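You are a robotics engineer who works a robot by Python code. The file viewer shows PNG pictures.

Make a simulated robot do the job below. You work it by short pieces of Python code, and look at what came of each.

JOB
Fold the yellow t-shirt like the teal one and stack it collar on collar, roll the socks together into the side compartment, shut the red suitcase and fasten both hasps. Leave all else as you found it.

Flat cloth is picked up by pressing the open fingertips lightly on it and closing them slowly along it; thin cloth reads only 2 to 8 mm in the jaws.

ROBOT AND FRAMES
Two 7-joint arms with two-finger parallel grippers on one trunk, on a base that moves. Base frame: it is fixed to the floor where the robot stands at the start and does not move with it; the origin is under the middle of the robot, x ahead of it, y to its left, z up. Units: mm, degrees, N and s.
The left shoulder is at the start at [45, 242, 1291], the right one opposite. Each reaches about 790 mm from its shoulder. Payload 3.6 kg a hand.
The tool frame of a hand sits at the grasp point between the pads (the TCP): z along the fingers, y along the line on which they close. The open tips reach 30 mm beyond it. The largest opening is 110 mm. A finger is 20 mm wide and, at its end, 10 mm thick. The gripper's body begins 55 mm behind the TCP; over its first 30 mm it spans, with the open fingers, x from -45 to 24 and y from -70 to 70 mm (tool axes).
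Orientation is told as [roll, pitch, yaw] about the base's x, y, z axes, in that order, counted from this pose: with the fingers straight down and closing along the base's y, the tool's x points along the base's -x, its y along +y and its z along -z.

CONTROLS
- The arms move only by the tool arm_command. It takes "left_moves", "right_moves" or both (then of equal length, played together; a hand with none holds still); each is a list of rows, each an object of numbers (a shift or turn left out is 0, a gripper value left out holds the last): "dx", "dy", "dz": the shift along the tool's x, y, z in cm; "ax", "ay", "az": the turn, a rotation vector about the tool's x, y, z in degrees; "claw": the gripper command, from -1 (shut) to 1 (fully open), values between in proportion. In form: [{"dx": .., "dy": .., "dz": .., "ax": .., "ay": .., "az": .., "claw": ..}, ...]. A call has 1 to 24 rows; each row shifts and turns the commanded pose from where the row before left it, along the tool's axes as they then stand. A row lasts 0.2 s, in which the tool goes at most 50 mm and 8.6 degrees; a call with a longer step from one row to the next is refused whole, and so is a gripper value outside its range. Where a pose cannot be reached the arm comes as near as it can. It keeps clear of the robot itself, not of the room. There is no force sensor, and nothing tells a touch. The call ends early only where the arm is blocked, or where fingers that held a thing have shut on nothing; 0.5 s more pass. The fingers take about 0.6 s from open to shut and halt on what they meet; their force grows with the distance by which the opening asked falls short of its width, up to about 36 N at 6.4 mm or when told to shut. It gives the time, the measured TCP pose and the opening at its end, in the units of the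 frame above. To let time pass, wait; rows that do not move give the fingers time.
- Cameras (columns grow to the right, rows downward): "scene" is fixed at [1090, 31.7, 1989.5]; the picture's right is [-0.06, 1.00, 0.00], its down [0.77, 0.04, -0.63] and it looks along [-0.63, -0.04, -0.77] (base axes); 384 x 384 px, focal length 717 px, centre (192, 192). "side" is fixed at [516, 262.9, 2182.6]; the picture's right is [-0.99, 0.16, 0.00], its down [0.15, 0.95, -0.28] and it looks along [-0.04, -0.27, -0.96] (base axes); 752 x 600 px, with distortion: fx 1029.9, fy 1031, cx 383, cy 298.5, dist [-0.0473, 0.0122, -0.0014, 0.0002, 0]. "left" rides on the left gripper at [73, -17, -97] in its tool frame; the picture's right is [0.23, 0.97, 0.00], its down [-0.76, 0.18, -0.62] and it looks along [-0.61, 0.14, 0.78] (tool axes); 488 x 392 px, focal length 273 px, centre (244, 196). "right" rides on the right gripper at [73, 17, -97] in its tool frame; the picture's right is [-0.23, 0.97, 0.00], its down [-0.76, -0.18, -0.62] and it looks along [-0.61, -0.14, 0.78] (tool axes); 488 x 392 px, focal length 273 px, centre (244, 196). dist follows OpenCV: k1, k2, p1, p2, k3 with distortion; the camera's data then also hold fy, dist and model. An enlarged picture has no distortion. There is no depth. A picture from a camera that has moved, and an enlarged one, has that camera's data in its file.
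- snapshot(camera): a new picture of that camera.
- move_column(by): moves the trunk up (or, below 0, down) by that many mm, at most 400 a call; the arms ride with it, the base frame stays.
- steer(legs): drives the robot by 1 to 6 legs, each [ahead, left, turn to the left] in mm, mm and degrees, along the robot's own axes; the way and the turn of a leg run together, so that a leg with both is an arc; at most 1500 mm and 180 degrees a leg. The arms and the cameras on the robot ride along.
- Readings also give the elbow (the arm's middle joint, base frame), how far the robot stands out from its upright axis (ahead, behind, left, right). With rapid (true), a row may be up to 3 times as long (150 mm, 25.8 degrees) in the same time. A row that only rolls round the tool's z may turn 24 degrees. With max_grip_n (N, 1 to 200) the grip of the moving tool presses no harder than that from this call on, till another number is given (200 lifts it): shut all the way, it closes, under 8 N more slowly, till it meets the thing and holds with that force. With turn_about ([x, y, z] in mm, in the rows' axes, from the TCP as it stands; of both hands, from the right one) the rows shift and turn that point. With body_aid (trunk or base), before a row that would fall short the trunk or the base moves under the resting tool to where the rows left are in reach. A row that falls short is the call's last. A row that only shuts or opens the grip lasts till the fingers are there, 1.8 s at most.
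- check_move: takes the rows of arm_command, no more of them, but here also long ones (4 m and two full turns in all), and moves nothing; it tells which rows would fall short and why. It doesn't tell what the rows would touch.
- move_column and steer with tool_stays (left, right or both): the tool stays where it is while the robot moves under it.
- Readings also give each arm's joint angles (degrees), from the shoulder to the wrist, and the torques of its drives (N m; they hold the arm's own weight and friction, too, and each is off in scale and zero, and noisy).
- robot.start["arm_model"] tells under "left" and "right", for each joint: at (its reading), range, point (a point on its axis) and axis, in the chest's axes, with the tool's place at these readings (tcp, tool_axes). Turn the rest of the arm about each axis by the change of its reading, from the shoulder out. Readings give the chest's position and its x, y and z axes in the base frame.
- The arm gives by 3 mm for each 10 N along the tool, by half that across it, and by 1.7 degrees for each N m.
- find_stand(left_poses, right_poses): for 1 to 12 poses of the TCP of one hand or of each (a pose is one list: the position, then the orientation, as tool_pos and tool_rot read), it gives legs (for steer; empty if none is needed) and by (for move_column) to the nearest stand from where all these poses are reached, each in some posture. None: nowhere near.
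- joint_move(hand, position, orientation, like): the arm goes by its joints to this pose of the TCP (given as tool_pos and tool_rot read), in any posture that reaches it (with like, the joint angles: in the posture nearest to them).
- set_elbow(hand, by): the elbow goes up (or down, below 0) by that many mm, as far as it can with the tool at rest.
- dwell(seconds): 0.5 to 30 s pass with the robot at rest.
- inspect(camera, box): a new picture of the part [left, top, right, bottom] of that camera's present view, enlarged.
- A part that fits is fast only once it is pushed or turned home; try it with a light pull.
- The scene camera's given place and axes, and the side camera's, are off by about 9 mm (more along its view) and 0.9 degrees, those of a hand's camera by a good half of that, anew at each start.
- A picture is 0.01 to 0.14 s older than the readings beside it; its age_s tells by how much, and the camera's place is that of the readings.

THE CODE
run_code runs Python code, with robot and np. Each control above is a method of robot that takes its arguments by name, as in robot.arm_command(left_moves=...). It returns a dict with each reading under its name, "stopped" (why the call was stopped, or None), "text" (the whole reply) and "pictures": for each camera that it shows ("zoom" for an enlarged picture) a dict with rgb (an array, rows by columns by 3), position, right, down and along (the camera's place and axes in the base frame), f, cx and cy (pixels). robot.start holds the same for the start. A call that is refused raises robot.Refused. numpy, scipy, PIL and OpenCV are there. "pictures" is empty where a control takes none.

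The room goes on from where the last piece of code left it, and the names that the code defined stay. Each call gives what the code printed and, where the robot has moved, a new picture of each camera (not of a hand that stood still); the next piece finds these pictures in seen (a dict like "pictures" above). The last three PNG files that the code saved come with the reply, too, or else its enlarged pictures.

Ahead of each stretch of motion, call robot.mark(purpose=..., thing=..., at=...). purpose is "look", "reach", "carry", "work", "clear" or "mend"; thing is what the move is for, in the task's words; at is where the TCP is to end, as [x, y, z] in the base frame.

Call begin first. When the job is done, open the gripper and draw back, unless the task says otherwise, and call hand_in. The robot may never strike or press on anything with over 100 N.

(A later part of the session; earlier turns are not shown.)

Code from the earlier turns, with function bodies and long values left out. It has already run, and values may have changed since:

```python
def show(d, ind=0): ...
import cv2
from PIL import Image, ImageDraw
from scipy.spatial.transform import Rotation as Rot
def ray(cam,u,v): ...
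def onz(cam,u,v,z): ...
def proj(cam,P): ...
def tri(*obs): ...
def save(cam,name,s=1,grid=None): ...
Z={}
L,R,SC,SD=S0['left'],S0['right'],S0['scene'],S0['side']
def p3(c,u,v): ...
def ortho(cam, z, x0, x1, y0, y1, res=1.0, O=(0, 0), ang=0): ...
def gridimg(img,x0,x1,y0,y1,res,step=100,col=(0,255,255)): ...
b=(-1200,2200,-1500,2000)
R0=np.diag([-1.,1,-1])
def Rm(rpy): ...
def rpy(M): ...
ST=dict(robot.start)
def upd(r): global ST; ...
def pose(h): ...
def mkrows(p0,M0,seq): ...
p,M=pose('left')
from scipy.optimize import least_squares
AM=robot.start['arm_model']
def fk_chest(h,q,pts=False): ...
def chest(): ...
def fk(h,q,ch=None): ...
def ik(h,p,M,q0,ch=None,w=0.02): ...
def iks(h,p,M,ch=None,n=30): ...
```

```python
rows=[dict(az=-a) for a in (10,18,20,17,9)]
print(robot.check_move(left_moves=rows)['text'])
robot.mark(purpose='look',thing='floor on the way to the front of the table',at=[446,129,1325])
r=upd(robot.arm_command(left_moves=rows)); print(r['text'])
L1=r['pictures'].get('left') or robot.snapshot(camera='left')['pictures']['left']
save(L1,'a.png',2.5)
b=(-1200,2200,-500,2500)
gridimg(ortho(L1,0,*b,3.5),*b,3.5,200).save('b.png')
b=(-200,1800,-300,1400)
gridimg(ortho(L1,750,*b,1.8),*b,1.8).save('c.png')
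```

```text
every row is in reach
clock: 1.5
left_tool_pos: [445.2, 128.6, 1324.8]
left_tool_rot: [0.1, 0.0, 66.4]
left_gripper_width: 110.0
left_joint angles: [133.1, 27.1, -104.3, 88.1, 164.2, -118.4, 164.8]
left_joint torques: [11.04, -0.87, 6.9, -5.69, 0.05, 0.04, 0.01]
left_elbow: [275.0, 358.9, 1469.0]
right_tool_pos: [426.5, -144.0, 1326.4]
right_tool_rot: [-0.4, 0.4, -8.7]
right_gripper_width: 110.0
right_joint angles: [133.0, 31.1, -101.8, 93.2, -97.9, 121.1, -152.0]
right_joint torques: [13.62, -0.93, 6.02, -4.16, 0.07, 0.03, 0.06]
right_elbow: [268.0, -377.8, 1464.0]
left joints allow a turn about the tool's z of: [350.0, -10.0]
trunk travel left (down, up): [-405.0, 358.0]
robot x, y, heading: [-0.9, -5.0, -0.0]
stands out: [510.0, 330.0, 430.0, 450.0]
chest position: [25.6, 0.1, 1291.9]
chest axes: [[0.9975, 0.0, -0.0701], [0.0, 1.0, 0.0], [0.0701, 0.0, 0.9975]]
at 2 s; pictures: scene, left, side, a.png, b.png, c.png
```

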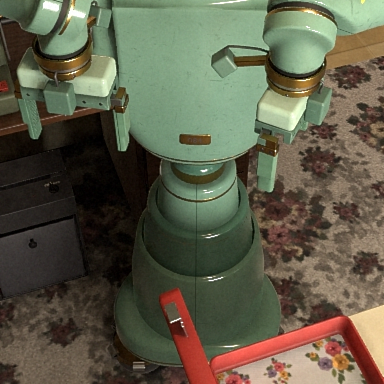

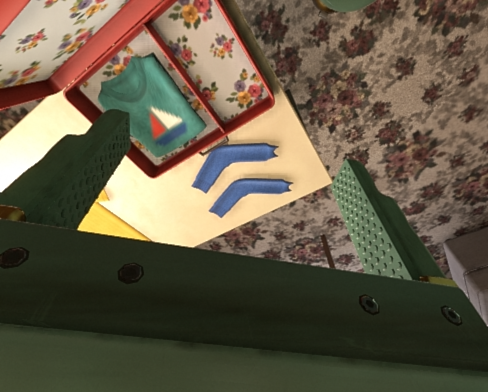

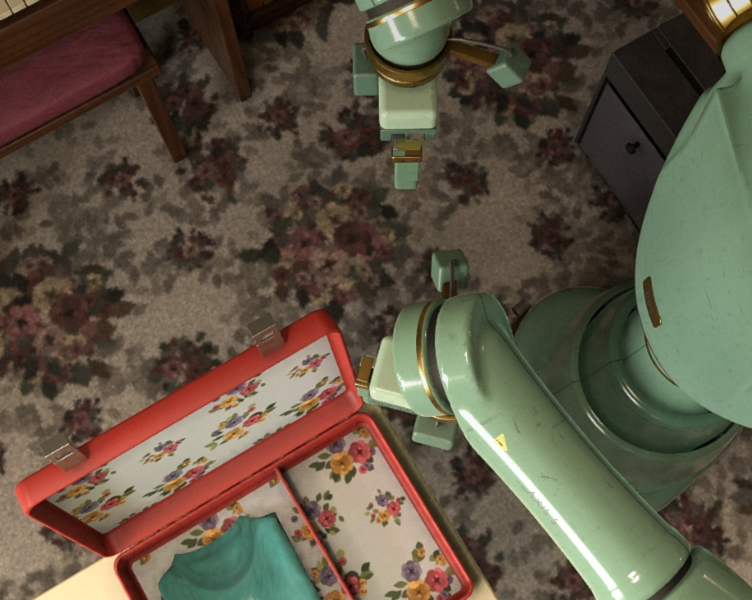

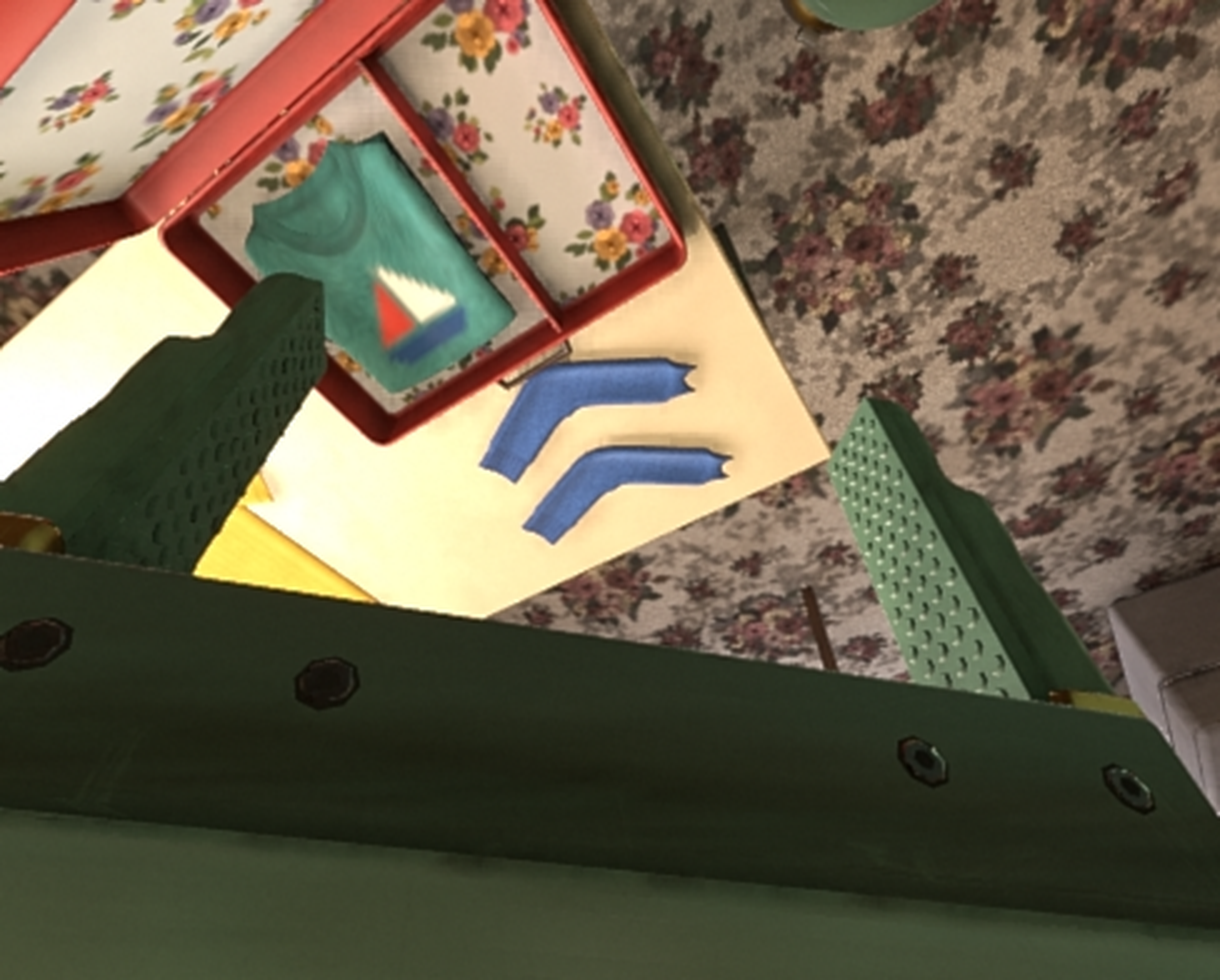

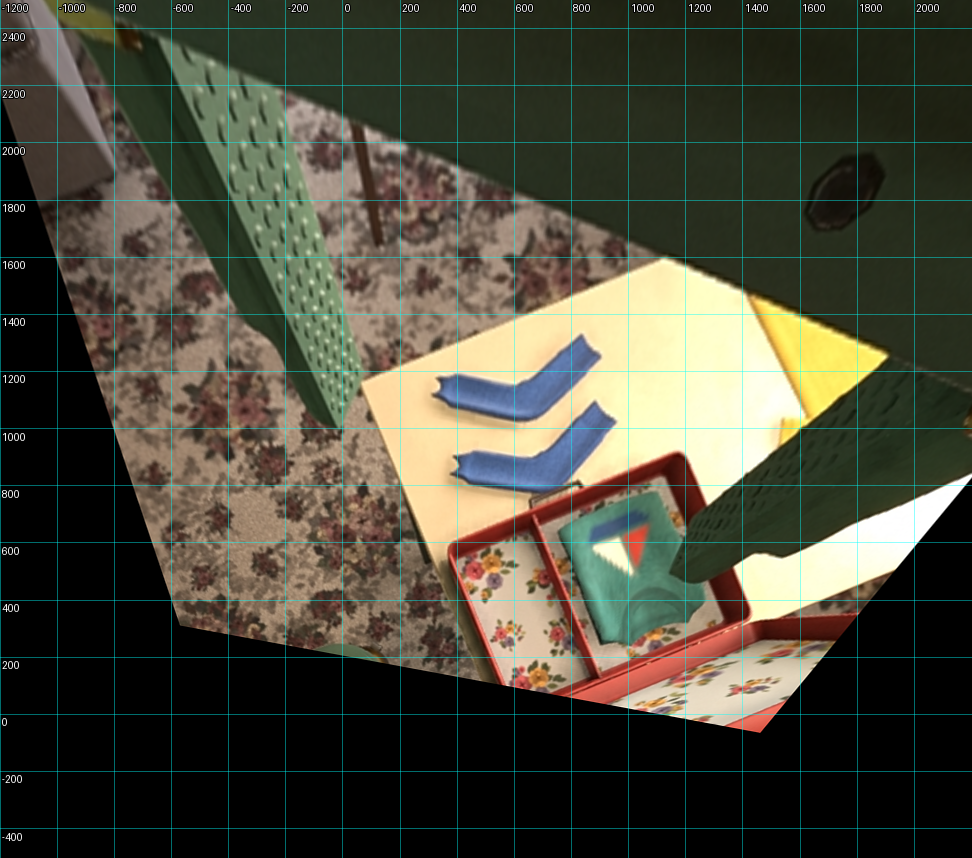

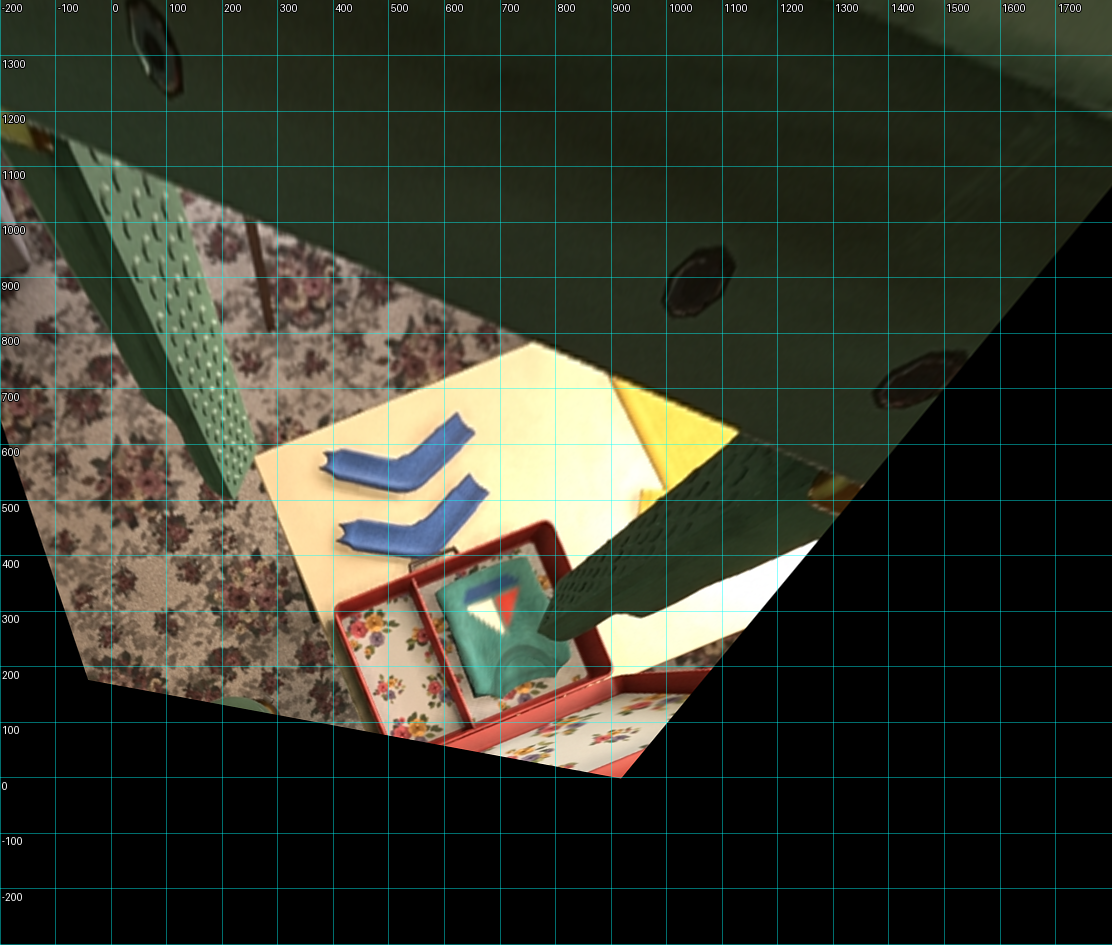

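```python
TA=22.0; T0=np.array([485.,5.])
def T2B(u,v,z=None):
    c,s=np.cos(np.radians(TA)),np.sin(np.radians(TA)); p=T0+np.array([c*u-s*v,s*u+c*v])
    return p if z is None else np.r_[p,z]
def B2T(p):
    c,s=np.cos(np.radians(TA)),np.sin(np.radians(TA)); d=np.array(p[:2])-T0
    return np.r_[c*d[0]+s*d[1],-s*d[0]+c*d[1],p[2:]]
for n,p in dict(corner=(260,583),hem=(873,765),sleeve=(935,415),neck=(1165,412),shoulder=(1070,408),teal_collar=(730,190),teal_hem=(660,370),sock1=(400,437),sock1b=(655,540),sock2=(370,570),sock2b=(630,650)).items(): print(n,B2T(p))
H=TA-90
def P6(u,v,z,r=(0,0,0)): return [float(x) for x in T2B(u,v,z)]+[r[0],r[1],H+r[2]]
def endpose(legs):
    x,y,h=ST['robot x, y, heading']
    for a,l,t in legs:
        th=np.radians(t)
        V=np.eye(2) if abs(th)<1e-6 else np.array([[np.sin(th),-(1-np.cos(th))],[1-np.cos(th),np.sin(th)]])/th
        c,s=np.cos(np.radians(h)),np.sin(np.radians(h))
        d=np.array([[c,-s],[s,c]])@V@np.array([a,l]); x+=d[0];y+=d[1];h+=t
    return B2T([x,y]),h-TA
for nm,lp,rp in [('shirt',[P6(1100,170,780),P6(1030,560,780)],[P6(580,200,780),P6(650,560,780)]),('case',[P6(360,60,800)],[P6(200,60,800)])]:
    r=robot.find_stand(left_poses=lp,right_poses=rp); print(nm,r['text'])
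    if r.get('legs'): print(endpose(r['legs']))
```

```text
corner [  7.9 620.2]
hem [644.4 559.3]
sleeve [570.8 211.6]
neck [782.9 122.6]
shoulder [693.4 154.5]
teal_collar [296.5  79.8]
teal_hem [299.  272.9]
sock1 [ 83.  432.4]
sock1b [358.  432.4]
sock2 [105.  566.9]
sock2b [376.1 543.7]
shirt legs: None
by: None
case legs: [[150.0, 0.0, 0.0]]
by: -400.0
(array([-315.2,  116.6]), -22.0)
at 2 s; pictures: scene, side
```

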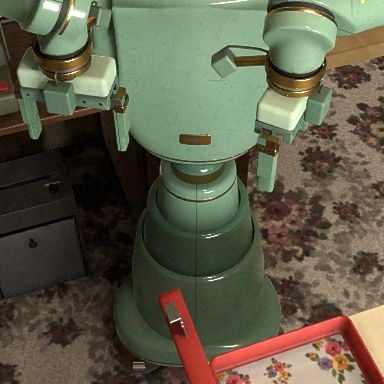

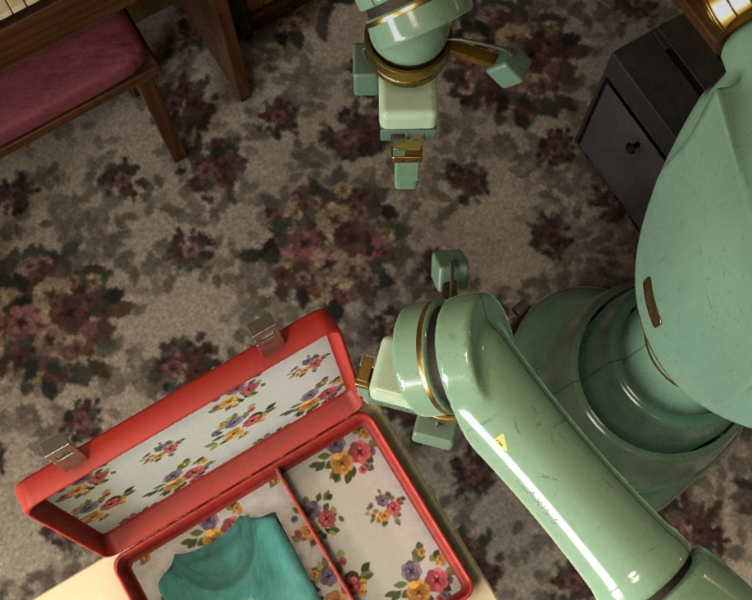

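```python
def legs_to(path):
    x,y,h=ST['robot x, y, heading']; out=[]
    for u,v,ht in path:
        q=T2B(u,v); t=(ht+TA-h+180)%360-180; th=np.radians(t)
        V=np.eye(2) if abs(th)<1e-6 else np.array([[np.sin(th),-(1-np.cos(th))],[1-np.cos(th),np.sin(th)]])/th
        c,s=np.cos(np.radians(h)),np.sin(np.radians(h))
        a,l=np.linalg.solve(np.array([[c,-s],[s,c]])@V,q-np.array([x,y]))
        out.append([round(float(a),1),round(float(l),1),round(float(t),1)]); x,y=q; h+=t
    return out
legs=legs_to([(-389,779,-22),(0,1040,-90)]); print(legs,endpose(legs))
robot.mark(purpose='reach',thing='yellow t-shirt',at=[float(x) for x in T2B(134,594,1325)])
r=upd(robot.steer(legs=legs)); print(r['text']); print(endpose([]))
def snap(c): return robot.snapshot(camera=c)['pictures'][c]
def tview(cam,z,b,res,name,step=100):
    # table frame seen from the robot's side: u to the left, v toward the viewer
    img=ortho(cam,z,-b[1],-b[0],-b[3],-b[2],res,T0,TA+180)
    im=Image.fromarray(img); d=ImageDraw.Draw(im,'RGBA')
    if step:
      for u in np.arange(np.ceil(b[0]/step)*step,b[1],step):
        x=(b[1]-u)/res; d.line([(x,0),(x,im.height)],fill=(0,120,255,90)); d.text((x+2,2),str(int(u)),fill=(255,255,255),stroke_width=1,stroke_fill=(0,0,0))
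      for v in np.arange(np.ceil(b[2]/step)*step,b[3],step):
        y=(v-b[2])/res; d.line([(0,y),(im.width,y)],fill=(0,120,255,90)); d.text((2,y+2),str(int(v)),fill=(255,255,255),stroke_width=1,stroke_fill=(0,0,0))
    if name: im.save(name)
    return im
L2=snap('left');R2=snap('right')
tview(L2,0,(-600,2400,0,2000),3,'a.png',200); tview(L2,750,(-100,1400,-100,1100),1.5,'b.png')
```

```text
[[-166.6, 586.6, 0.0], [1.2, 497.1, -68.0]] (array([  -0. , 1040.1]), -90.0)
clock: 9.1
left_tool_pos: [386.1, 614.1, 1325.2]
left_tool_rot: [0.1, 0.0, -2.3]
left_gripper_width: 110.0
left_joint angles: [133.1, 27.0, -104.3, 87.8, 164.3, -118.5, 164.5]
left_joint torques: [10.73, -0.49, 6.93, -6.0, 0.09, -0.02, 0.07]
left_elbow: [537.2, 857.0, 1468.9]
right_tool_pos: [125.7, 531.7, 1325.8]
right_tool_rot: [-0.4, 0.4, -77.1]
right_gripper_width: 110.0
right_joint angles: [132.9, 31.1, -101.8, 93.2, -97.9, 121.1, -152.0]
right_joint torques: [13.45, -1.13, 6.18, -4.02, 0.08, 0.04, 0.03]
right_elbow: [-150.1, 593.9, 1463.1]
trunk travel left (down, up): [-405.0, 358.0]
robot x, y, heading: [102.3, 979.6, -68.5]
stands out: [510.0, 310.0, 430.0, 450.0]
chest position: [112.2, 957.7, 1291.9]
chest axes: [[0.3663, -0.9278, -0.0704], [0.9301, 0.3672, 0.0004], [0.0254, -0.0656, 0.9975]]
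cut short: leg 2
(array([  10.3, 1047. ]), -90.5)
at 9 s; pictures: scene, right, left, side, a.png, b.png
```

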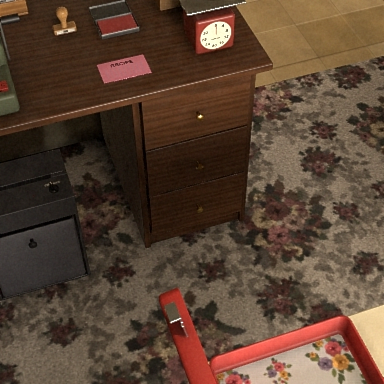

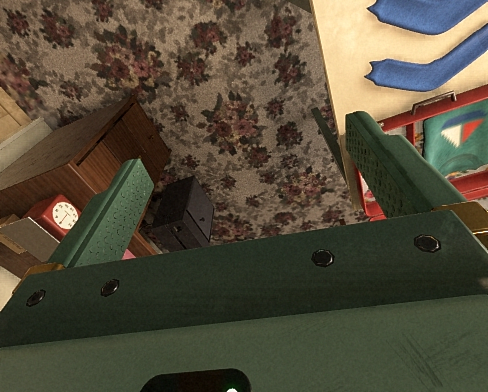

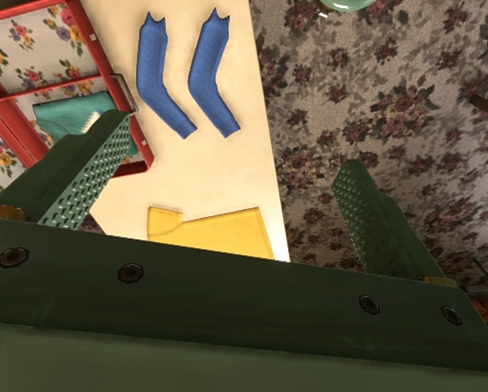

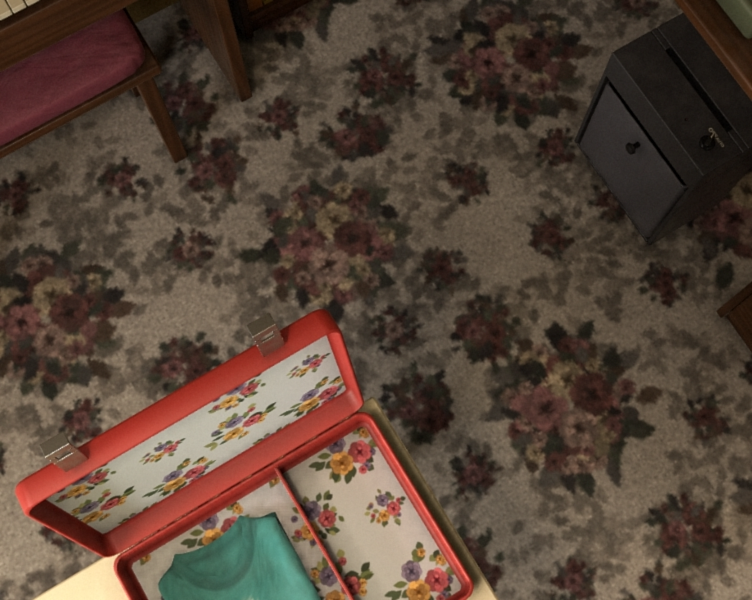

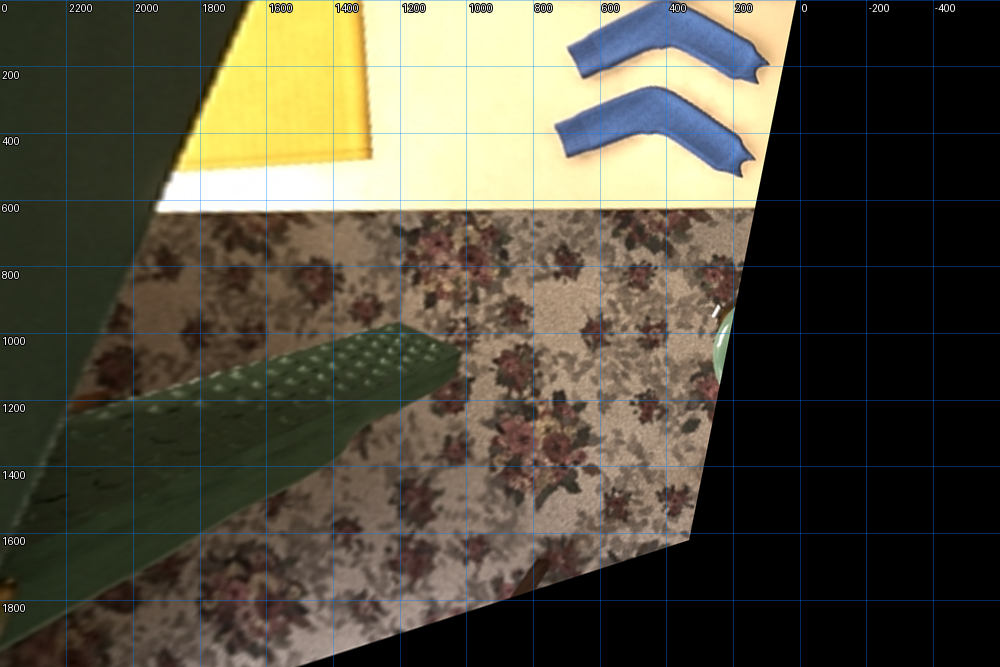

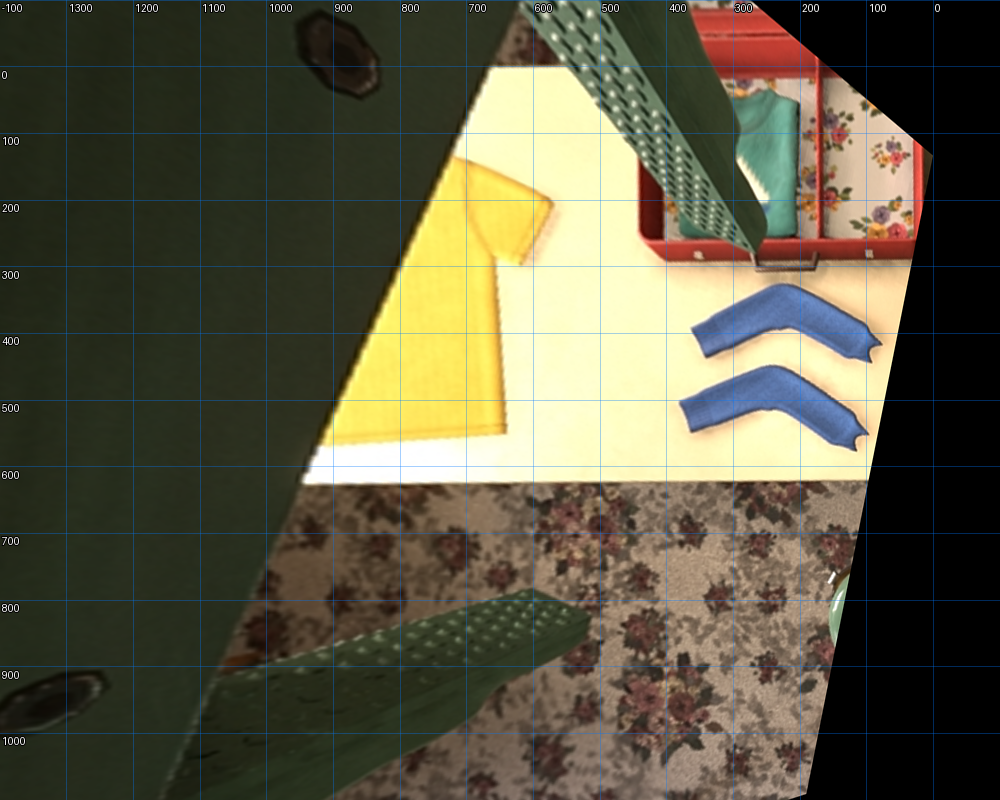

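```python
print(r['stopped'])
C0=np.array(robot.start['chest axes']).T
for dz in (0,-100,-200,-300):
    ch=(np.array([25.6,0,1292+dz]),C0); res=[]
    for pitch in (0,-20,-35):
        best=None; q=np.array([70,40,-75,100,108,-110,92.])
        for x in range(400,900,10):
            q,e=ik('left',np.array([x,150,780.]),Rm([0,pitch,0]),q,ch,0.005)
            if e>1.5: break
            best=x
        res.append(best)
    print(dz,res)
print(Rm([0,-20,0])[:,2])
x,y,h=ST['robot x, y, heading']
for d in (550,600,650,700,750):
    c,s=np.cos(np.radians(h)),np.sin(np.radians(h))
    f=robot.find_stand(left_poses=[[x+c*d-s*200,y+s*d+c*200,780,0,0,h]]); print(d,f['text'].replace('\n',' '))
```

```text
None
0 [540, 600, 630]
-100 [600, 660, 690]
-200 [630, 690, 730]
-300 [640, 700, 740]
[ 0.3  0.  -0.9]
550 legs: [] by: -200.0
600 legs: [] by: -300.0
650 legs: [] by: -400.0
700 legs: [[75.0, 0.0, 0.0]] by: -300.0
750 legs: [[150.0, 0.0, 0.0]] by: -300.0
at 9 s; pictures: scene, side
```

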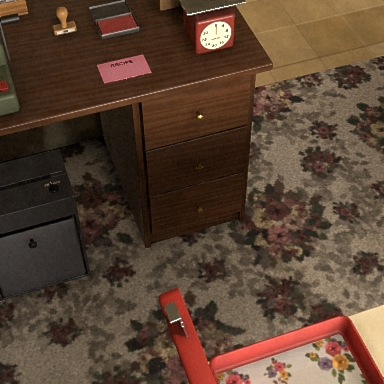

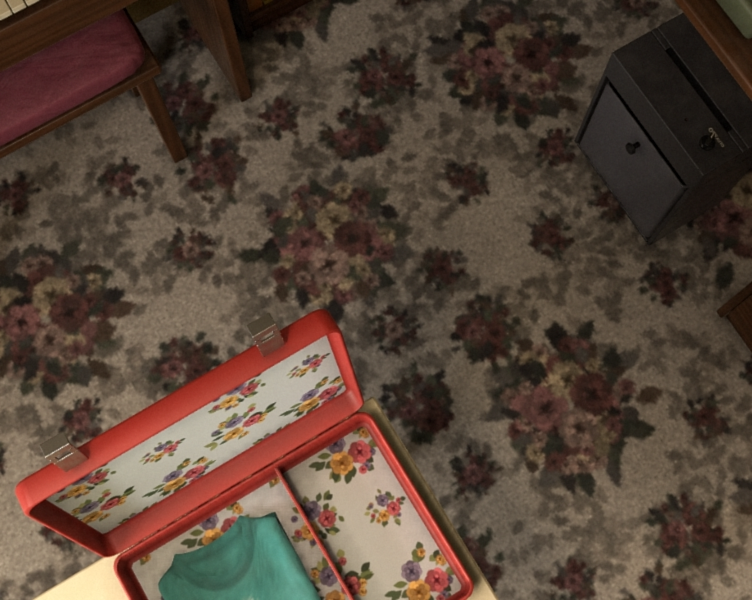

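```python
print('badge',tri((SC,195,139.5),(SD,653,301)))
# profile along the robot's mid plane from the scene camera (y=-5): intersect with side silhouettes
def ony(cam,u,v,y):
    o,d=ray(cam,u,v); t=(y-o[1])/d[1]; return o+t*d
for uv in [(637,270),(640,235),(646,320),(648,342),(650,200),(670,150)]:
    o,d=ray(SD,*uv); print(uv,[ (o+(z-o[2])/d[2]*d).round() for z in (800,900,1000,1100,1200)])
for uv in [(195,162),(195,165),(195,183),(197,201),(197,236),(197,276),(197,345),(197,365)]:
    o,d=ray(SC,*uv); print(uv,[ (int(x),int((o+(x-o[0])/d[0]*d)[2])) for x in (50,86,128,160,180,250)])
save(SD,'a.png',2)
```

```text
badge (array([139.1, -19.4, 984.3]), [2.8, 2.8])
(637, 270) [array([  92., -114.,  800.]), array([123., -87., 900.]), array([ 153.,  -59., 1000.]), array([ 184.,  -32., 1100.]), array([ 215.,   -5., 1200.])]
(640, 235) [array([  76., -164.,  800.]), array([ 108., -133.,  900.]), array([ 139., -103., 1000.]), array([ 171.,  -72., 1100.]), array([ 203.,  -41., 1200.])]
(646, 320) [array([ 96., -41., 800.]), array([126., -19., 900.]), array([ 157.,    3., 1000.]), array([ 187.,   25., 1100.]), array([ 217.,   47., 1200.])]
(648, 342) [array([100., -10., 800.]), array([130.,  10., 900.]), array([ 160.,   30., 1000.]), array([ 191.,   50., 1100.]), array([ 221.,   69., 1200.])]
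(650, 200) [array([  49., -214.,  800.]), array([  83., -180.,  900.]), array([ 117., -145., 1000.]), array([ 151., -111., 1100.]), array([ 184.,  -76., 1200.])]
(670, 150) [array([   2., -286.,  800.]), array([  39., -246.,  900.]), array([  76., -206., 1000.]), array([ 113., -167., 1100.]), array([ 151., -127., 1200.])]
(195, 162) [(50, 816), (86, 857), (128, 904), (160, 940), (180, 963), (250, 1042)]
(195, 165) [(50, 807), (86, 847), (128, 895), (160, 932), (180, 954), (250, 1034)]
(195, 183) [(50, 745), (86, 788), (128, 838), (160, 876), (180, 900), (250, 984)]
(197, 201) [(50, 680), (86, 725), (128, 778), (160, 818), (180, 843), (250, 932)]
(197, 236) [(50, 540), (86, 590), (128, 649), (160, 693), (180, 721), (250, 819)]
(197, 276) [(50, 357), (86, 413), (128, 479), (160, 529), (180, 561), (250, 670)]
(197, 345) [(50, -39), (86, 30), (128, 112), (160, 175), (180, 214), (250, 350)]
(197, 365) [(50, -179), (86, -104), (128, -16), (160, 50), (180, 91), (250, 237)]
at 9 s; pictures: a.png
```

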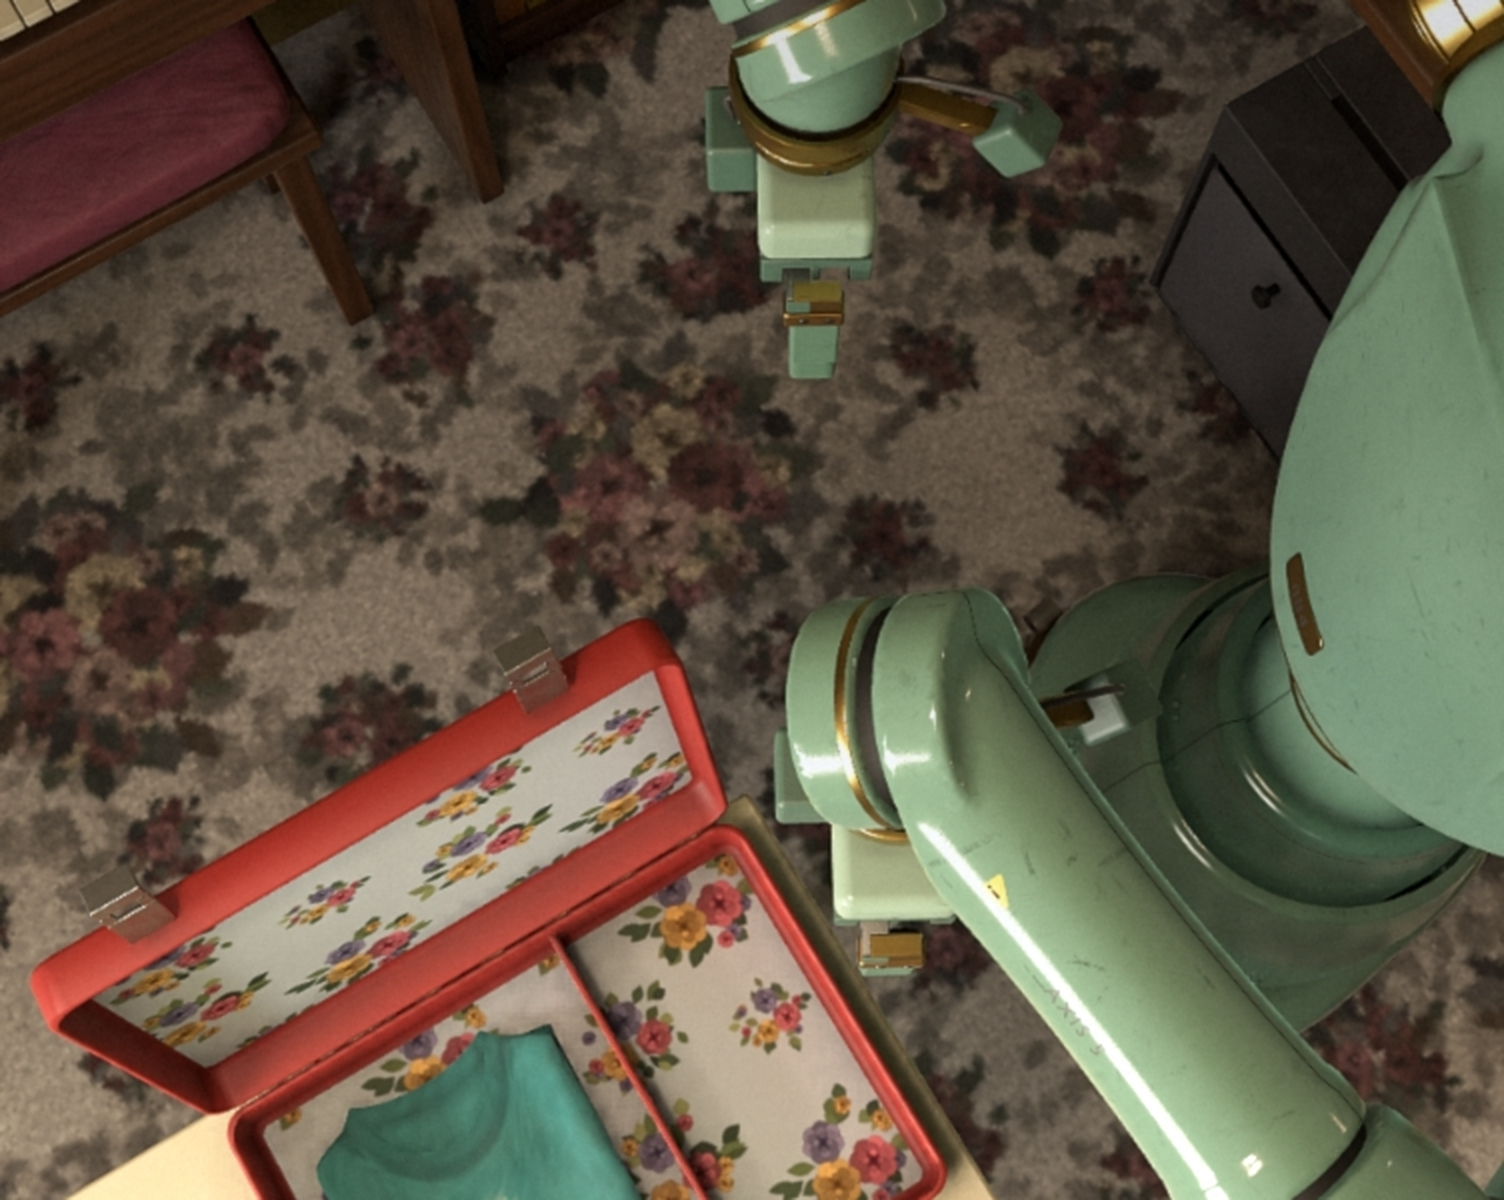

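```python
legs=legs_to([(450,915,-90)]); print(legs)
robot.mark(purpose='reach',thing='yellow t-shirt',at=[float(x) for x in T2B(580,465,1325)])
r=upd(robot.steer(legs=legs)); print(r['text']); print(endpose([]),r['stopped'])
L3=snap('left');R3=snap('right')
tview(L3,750,(450,1400,-50,700),0.8,'a.png'); tview(R3,750,(-50,800,-100,700),0.8,'b.png')
```

```text
[[130.1, 440.3, 0.5]]
clock: 12.3
left_tool_pos: [844.3, 660.2, 1325.1]
left_tool_rot: [0.1, 0.0, -1.7]
left_gripper_width: 110.0
left_joint angles: [133.1, 27.0, -104.3, 87.8, 164.3, -118.5, 164.5]
left_joint torques: [10.91, -0.58, 7.05, -5.69, 0.09, 0.0, 0.05]
left_elbow: [991.2, 905.1, 1469.0]
right_tool_pos: [584.7, 574.8, 1325.6]
right_tool_rot: [-0.4, 0.4, -76.5]
right_gripper_width: 110.0
right_joint angles: [132.9, 31.1, -101.8, 93.2, -97.9, 121.1, -152.0]
right_joint torques: [13.43, -0.96, 6.03, -4.25, 0.06, 0.08, 0.04]
right_elbow: [306.9, 632.9, 1462.9]
trunk travel left (down, up): [-405.0, 358.0]
robot x, y, heading: [556.0, 1024.7, -68.0]
stands out: [510.0, 320.0, 430.0, 450.0]
chest position: [566.5, 1000.5, 1292.0]
chest axes: [[0.3768, -0.9236, -0.0704], [0.9259, 0.3778, -0.0004], [0.027, -0.065, 0.9975]]
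(array([447.8, 918.9]), -90.0) None
at 12 s; pictures: scene, right, left, side, a.png, b.png
```

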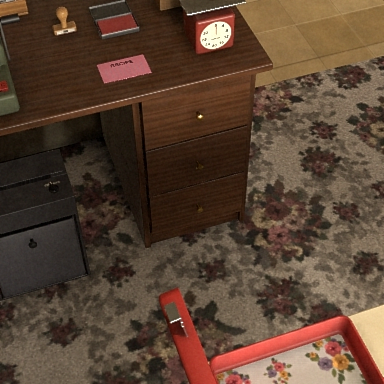

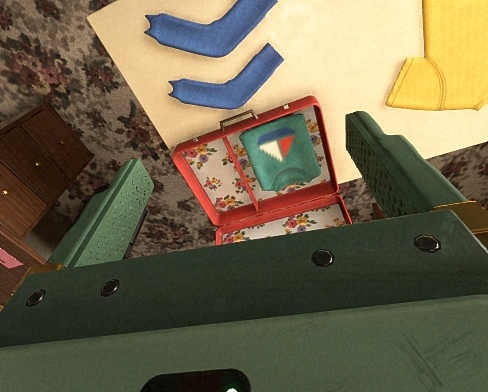

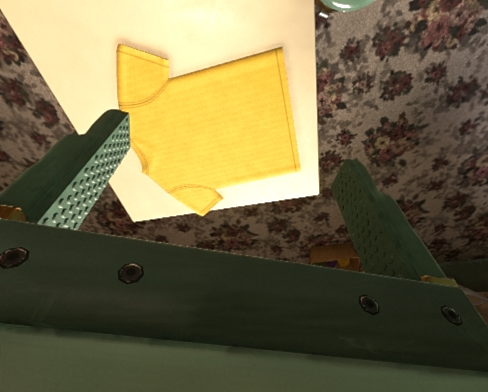

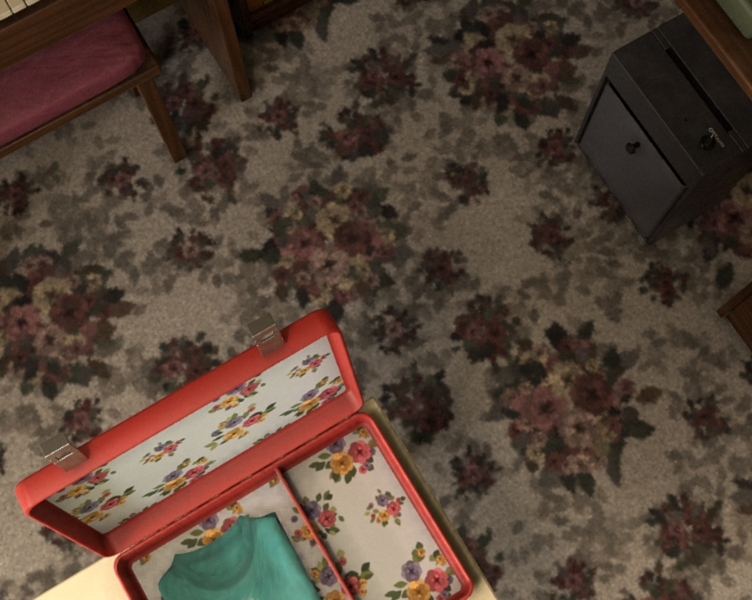

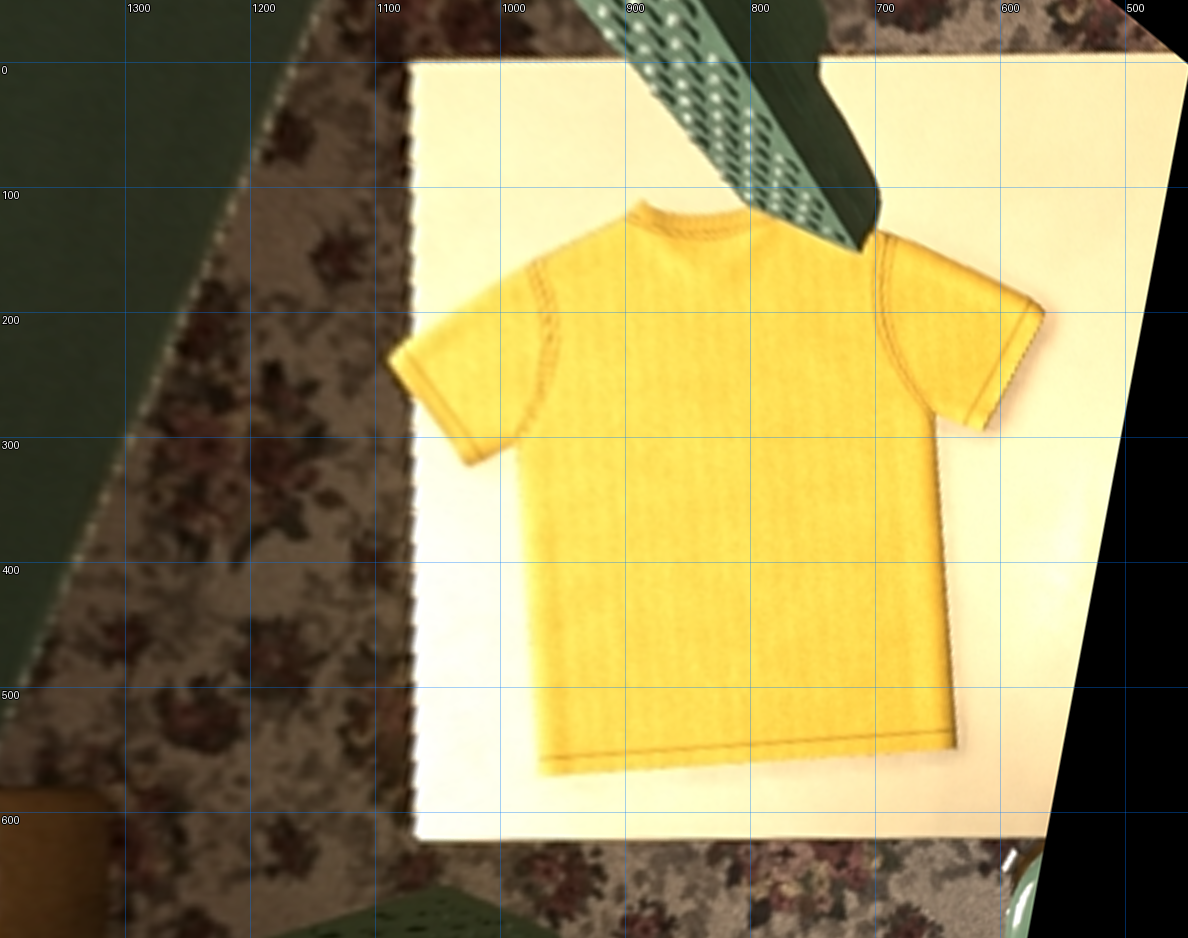

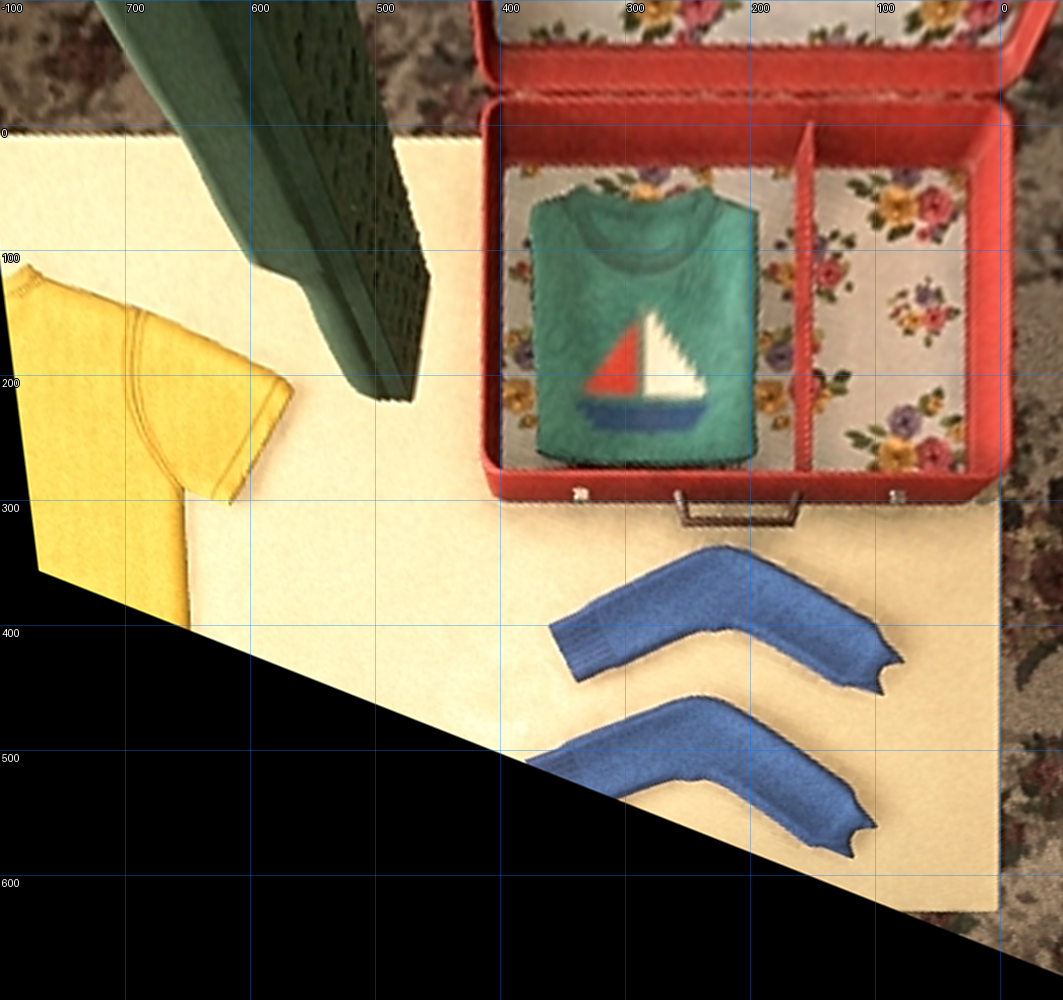

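```python
def zoom(c,box): return robot.inspect(camera=c,box=[int(x) for x in box])['pictures']['zoom']
Z['teal']=zoom('right',[220,95,345,205]); save(Z['teal'],'a.png',2)
Z['socks']=zoom('right',[135,0,295,130]); save(Z['socks'],'b.png',2)
Z['sh']=zoom('left',[100,30,320,225]); save(Z['sh'],'c.png',2)
```

```text
at 12 s; pictures: a.png, b.png, c.png
```

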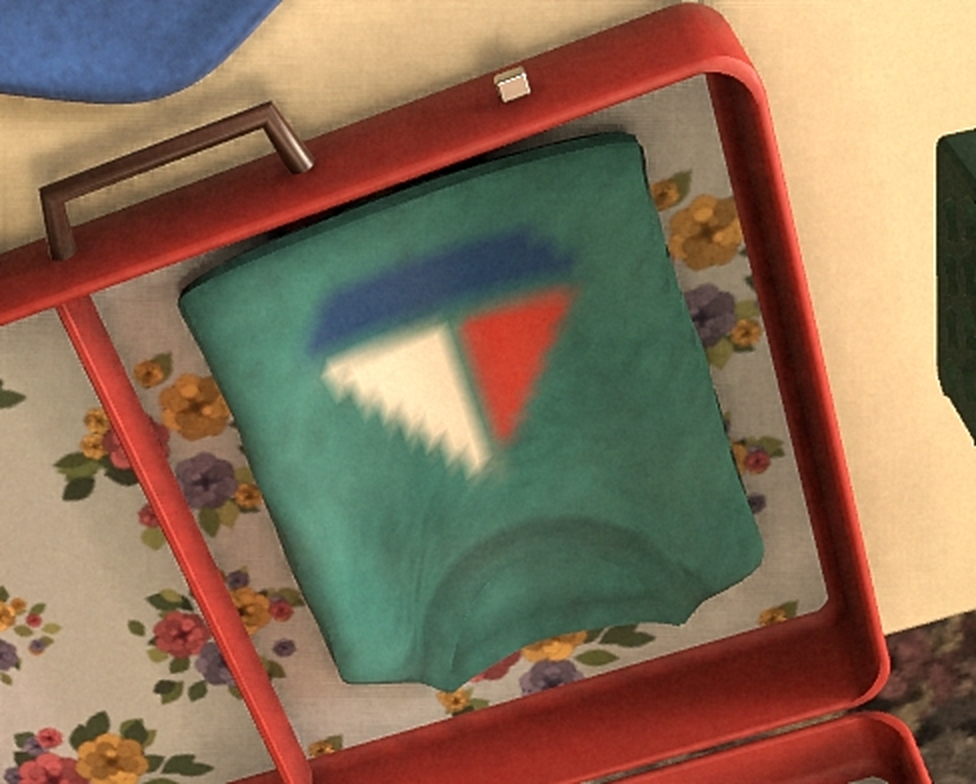

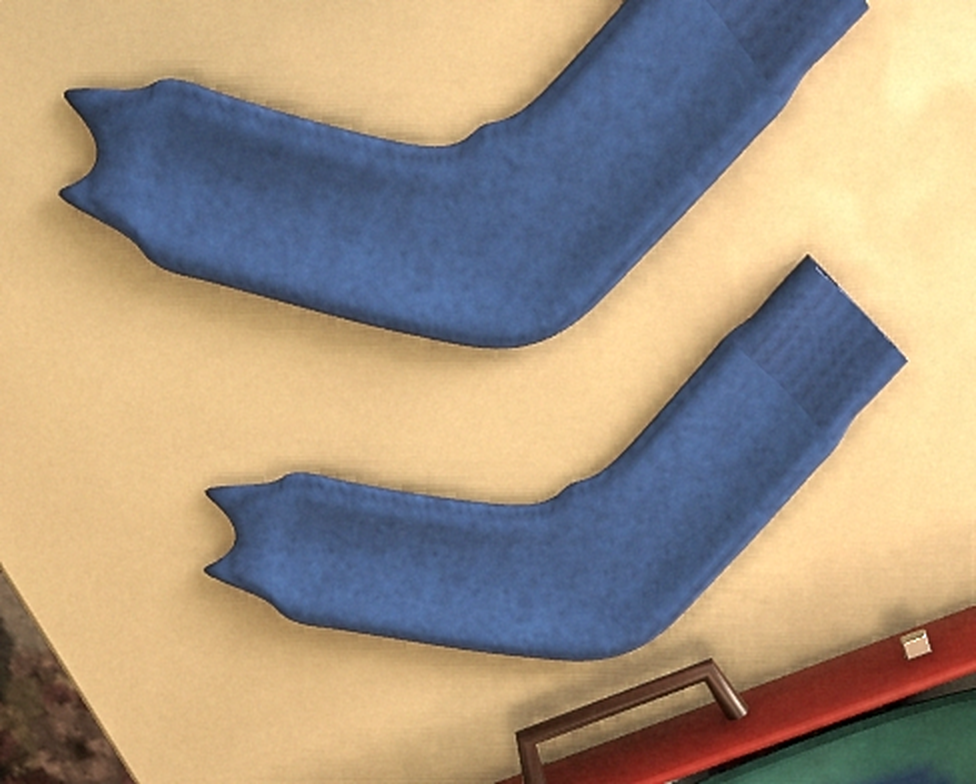

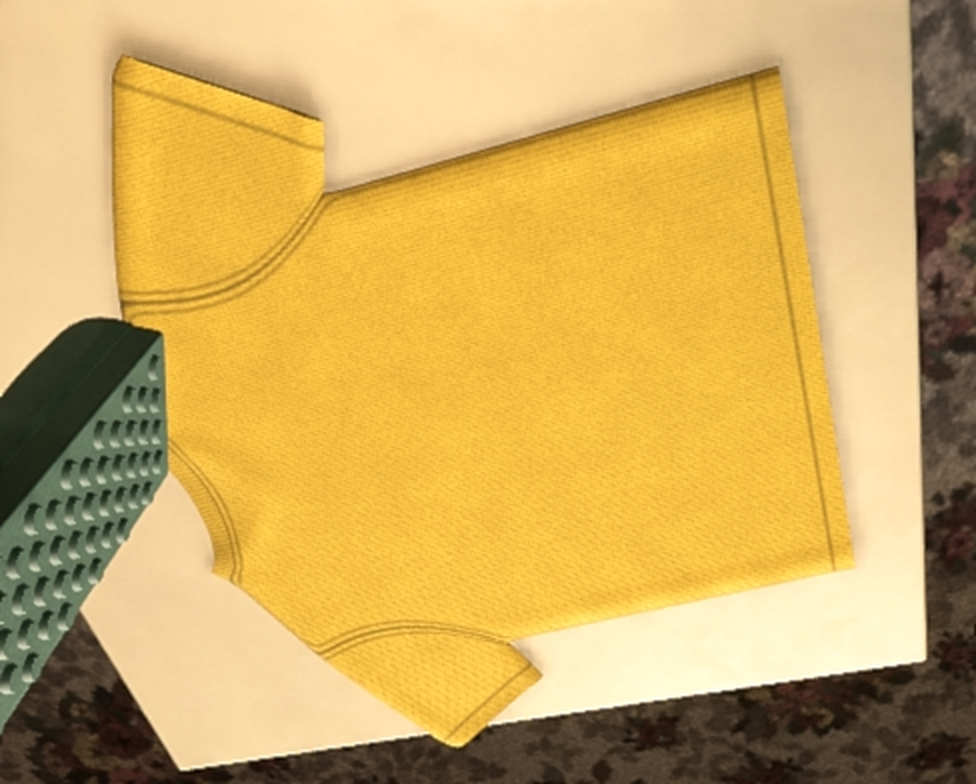

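```python
Z['h1']=zoom('side',[225,295,315,375]); save(Z['h1'],'a.png',1.2)
Z['h2']=zoom('scene',[145,282,209,346]); save(Z['h2'],'b.png',2.4)
Z['tealside']=zoom('side',[130,480,350,600]); save(Z['tealside'],'c.png',1.4)
```

```text
at 12 s; pictures: a.png, b.png, c.png
```

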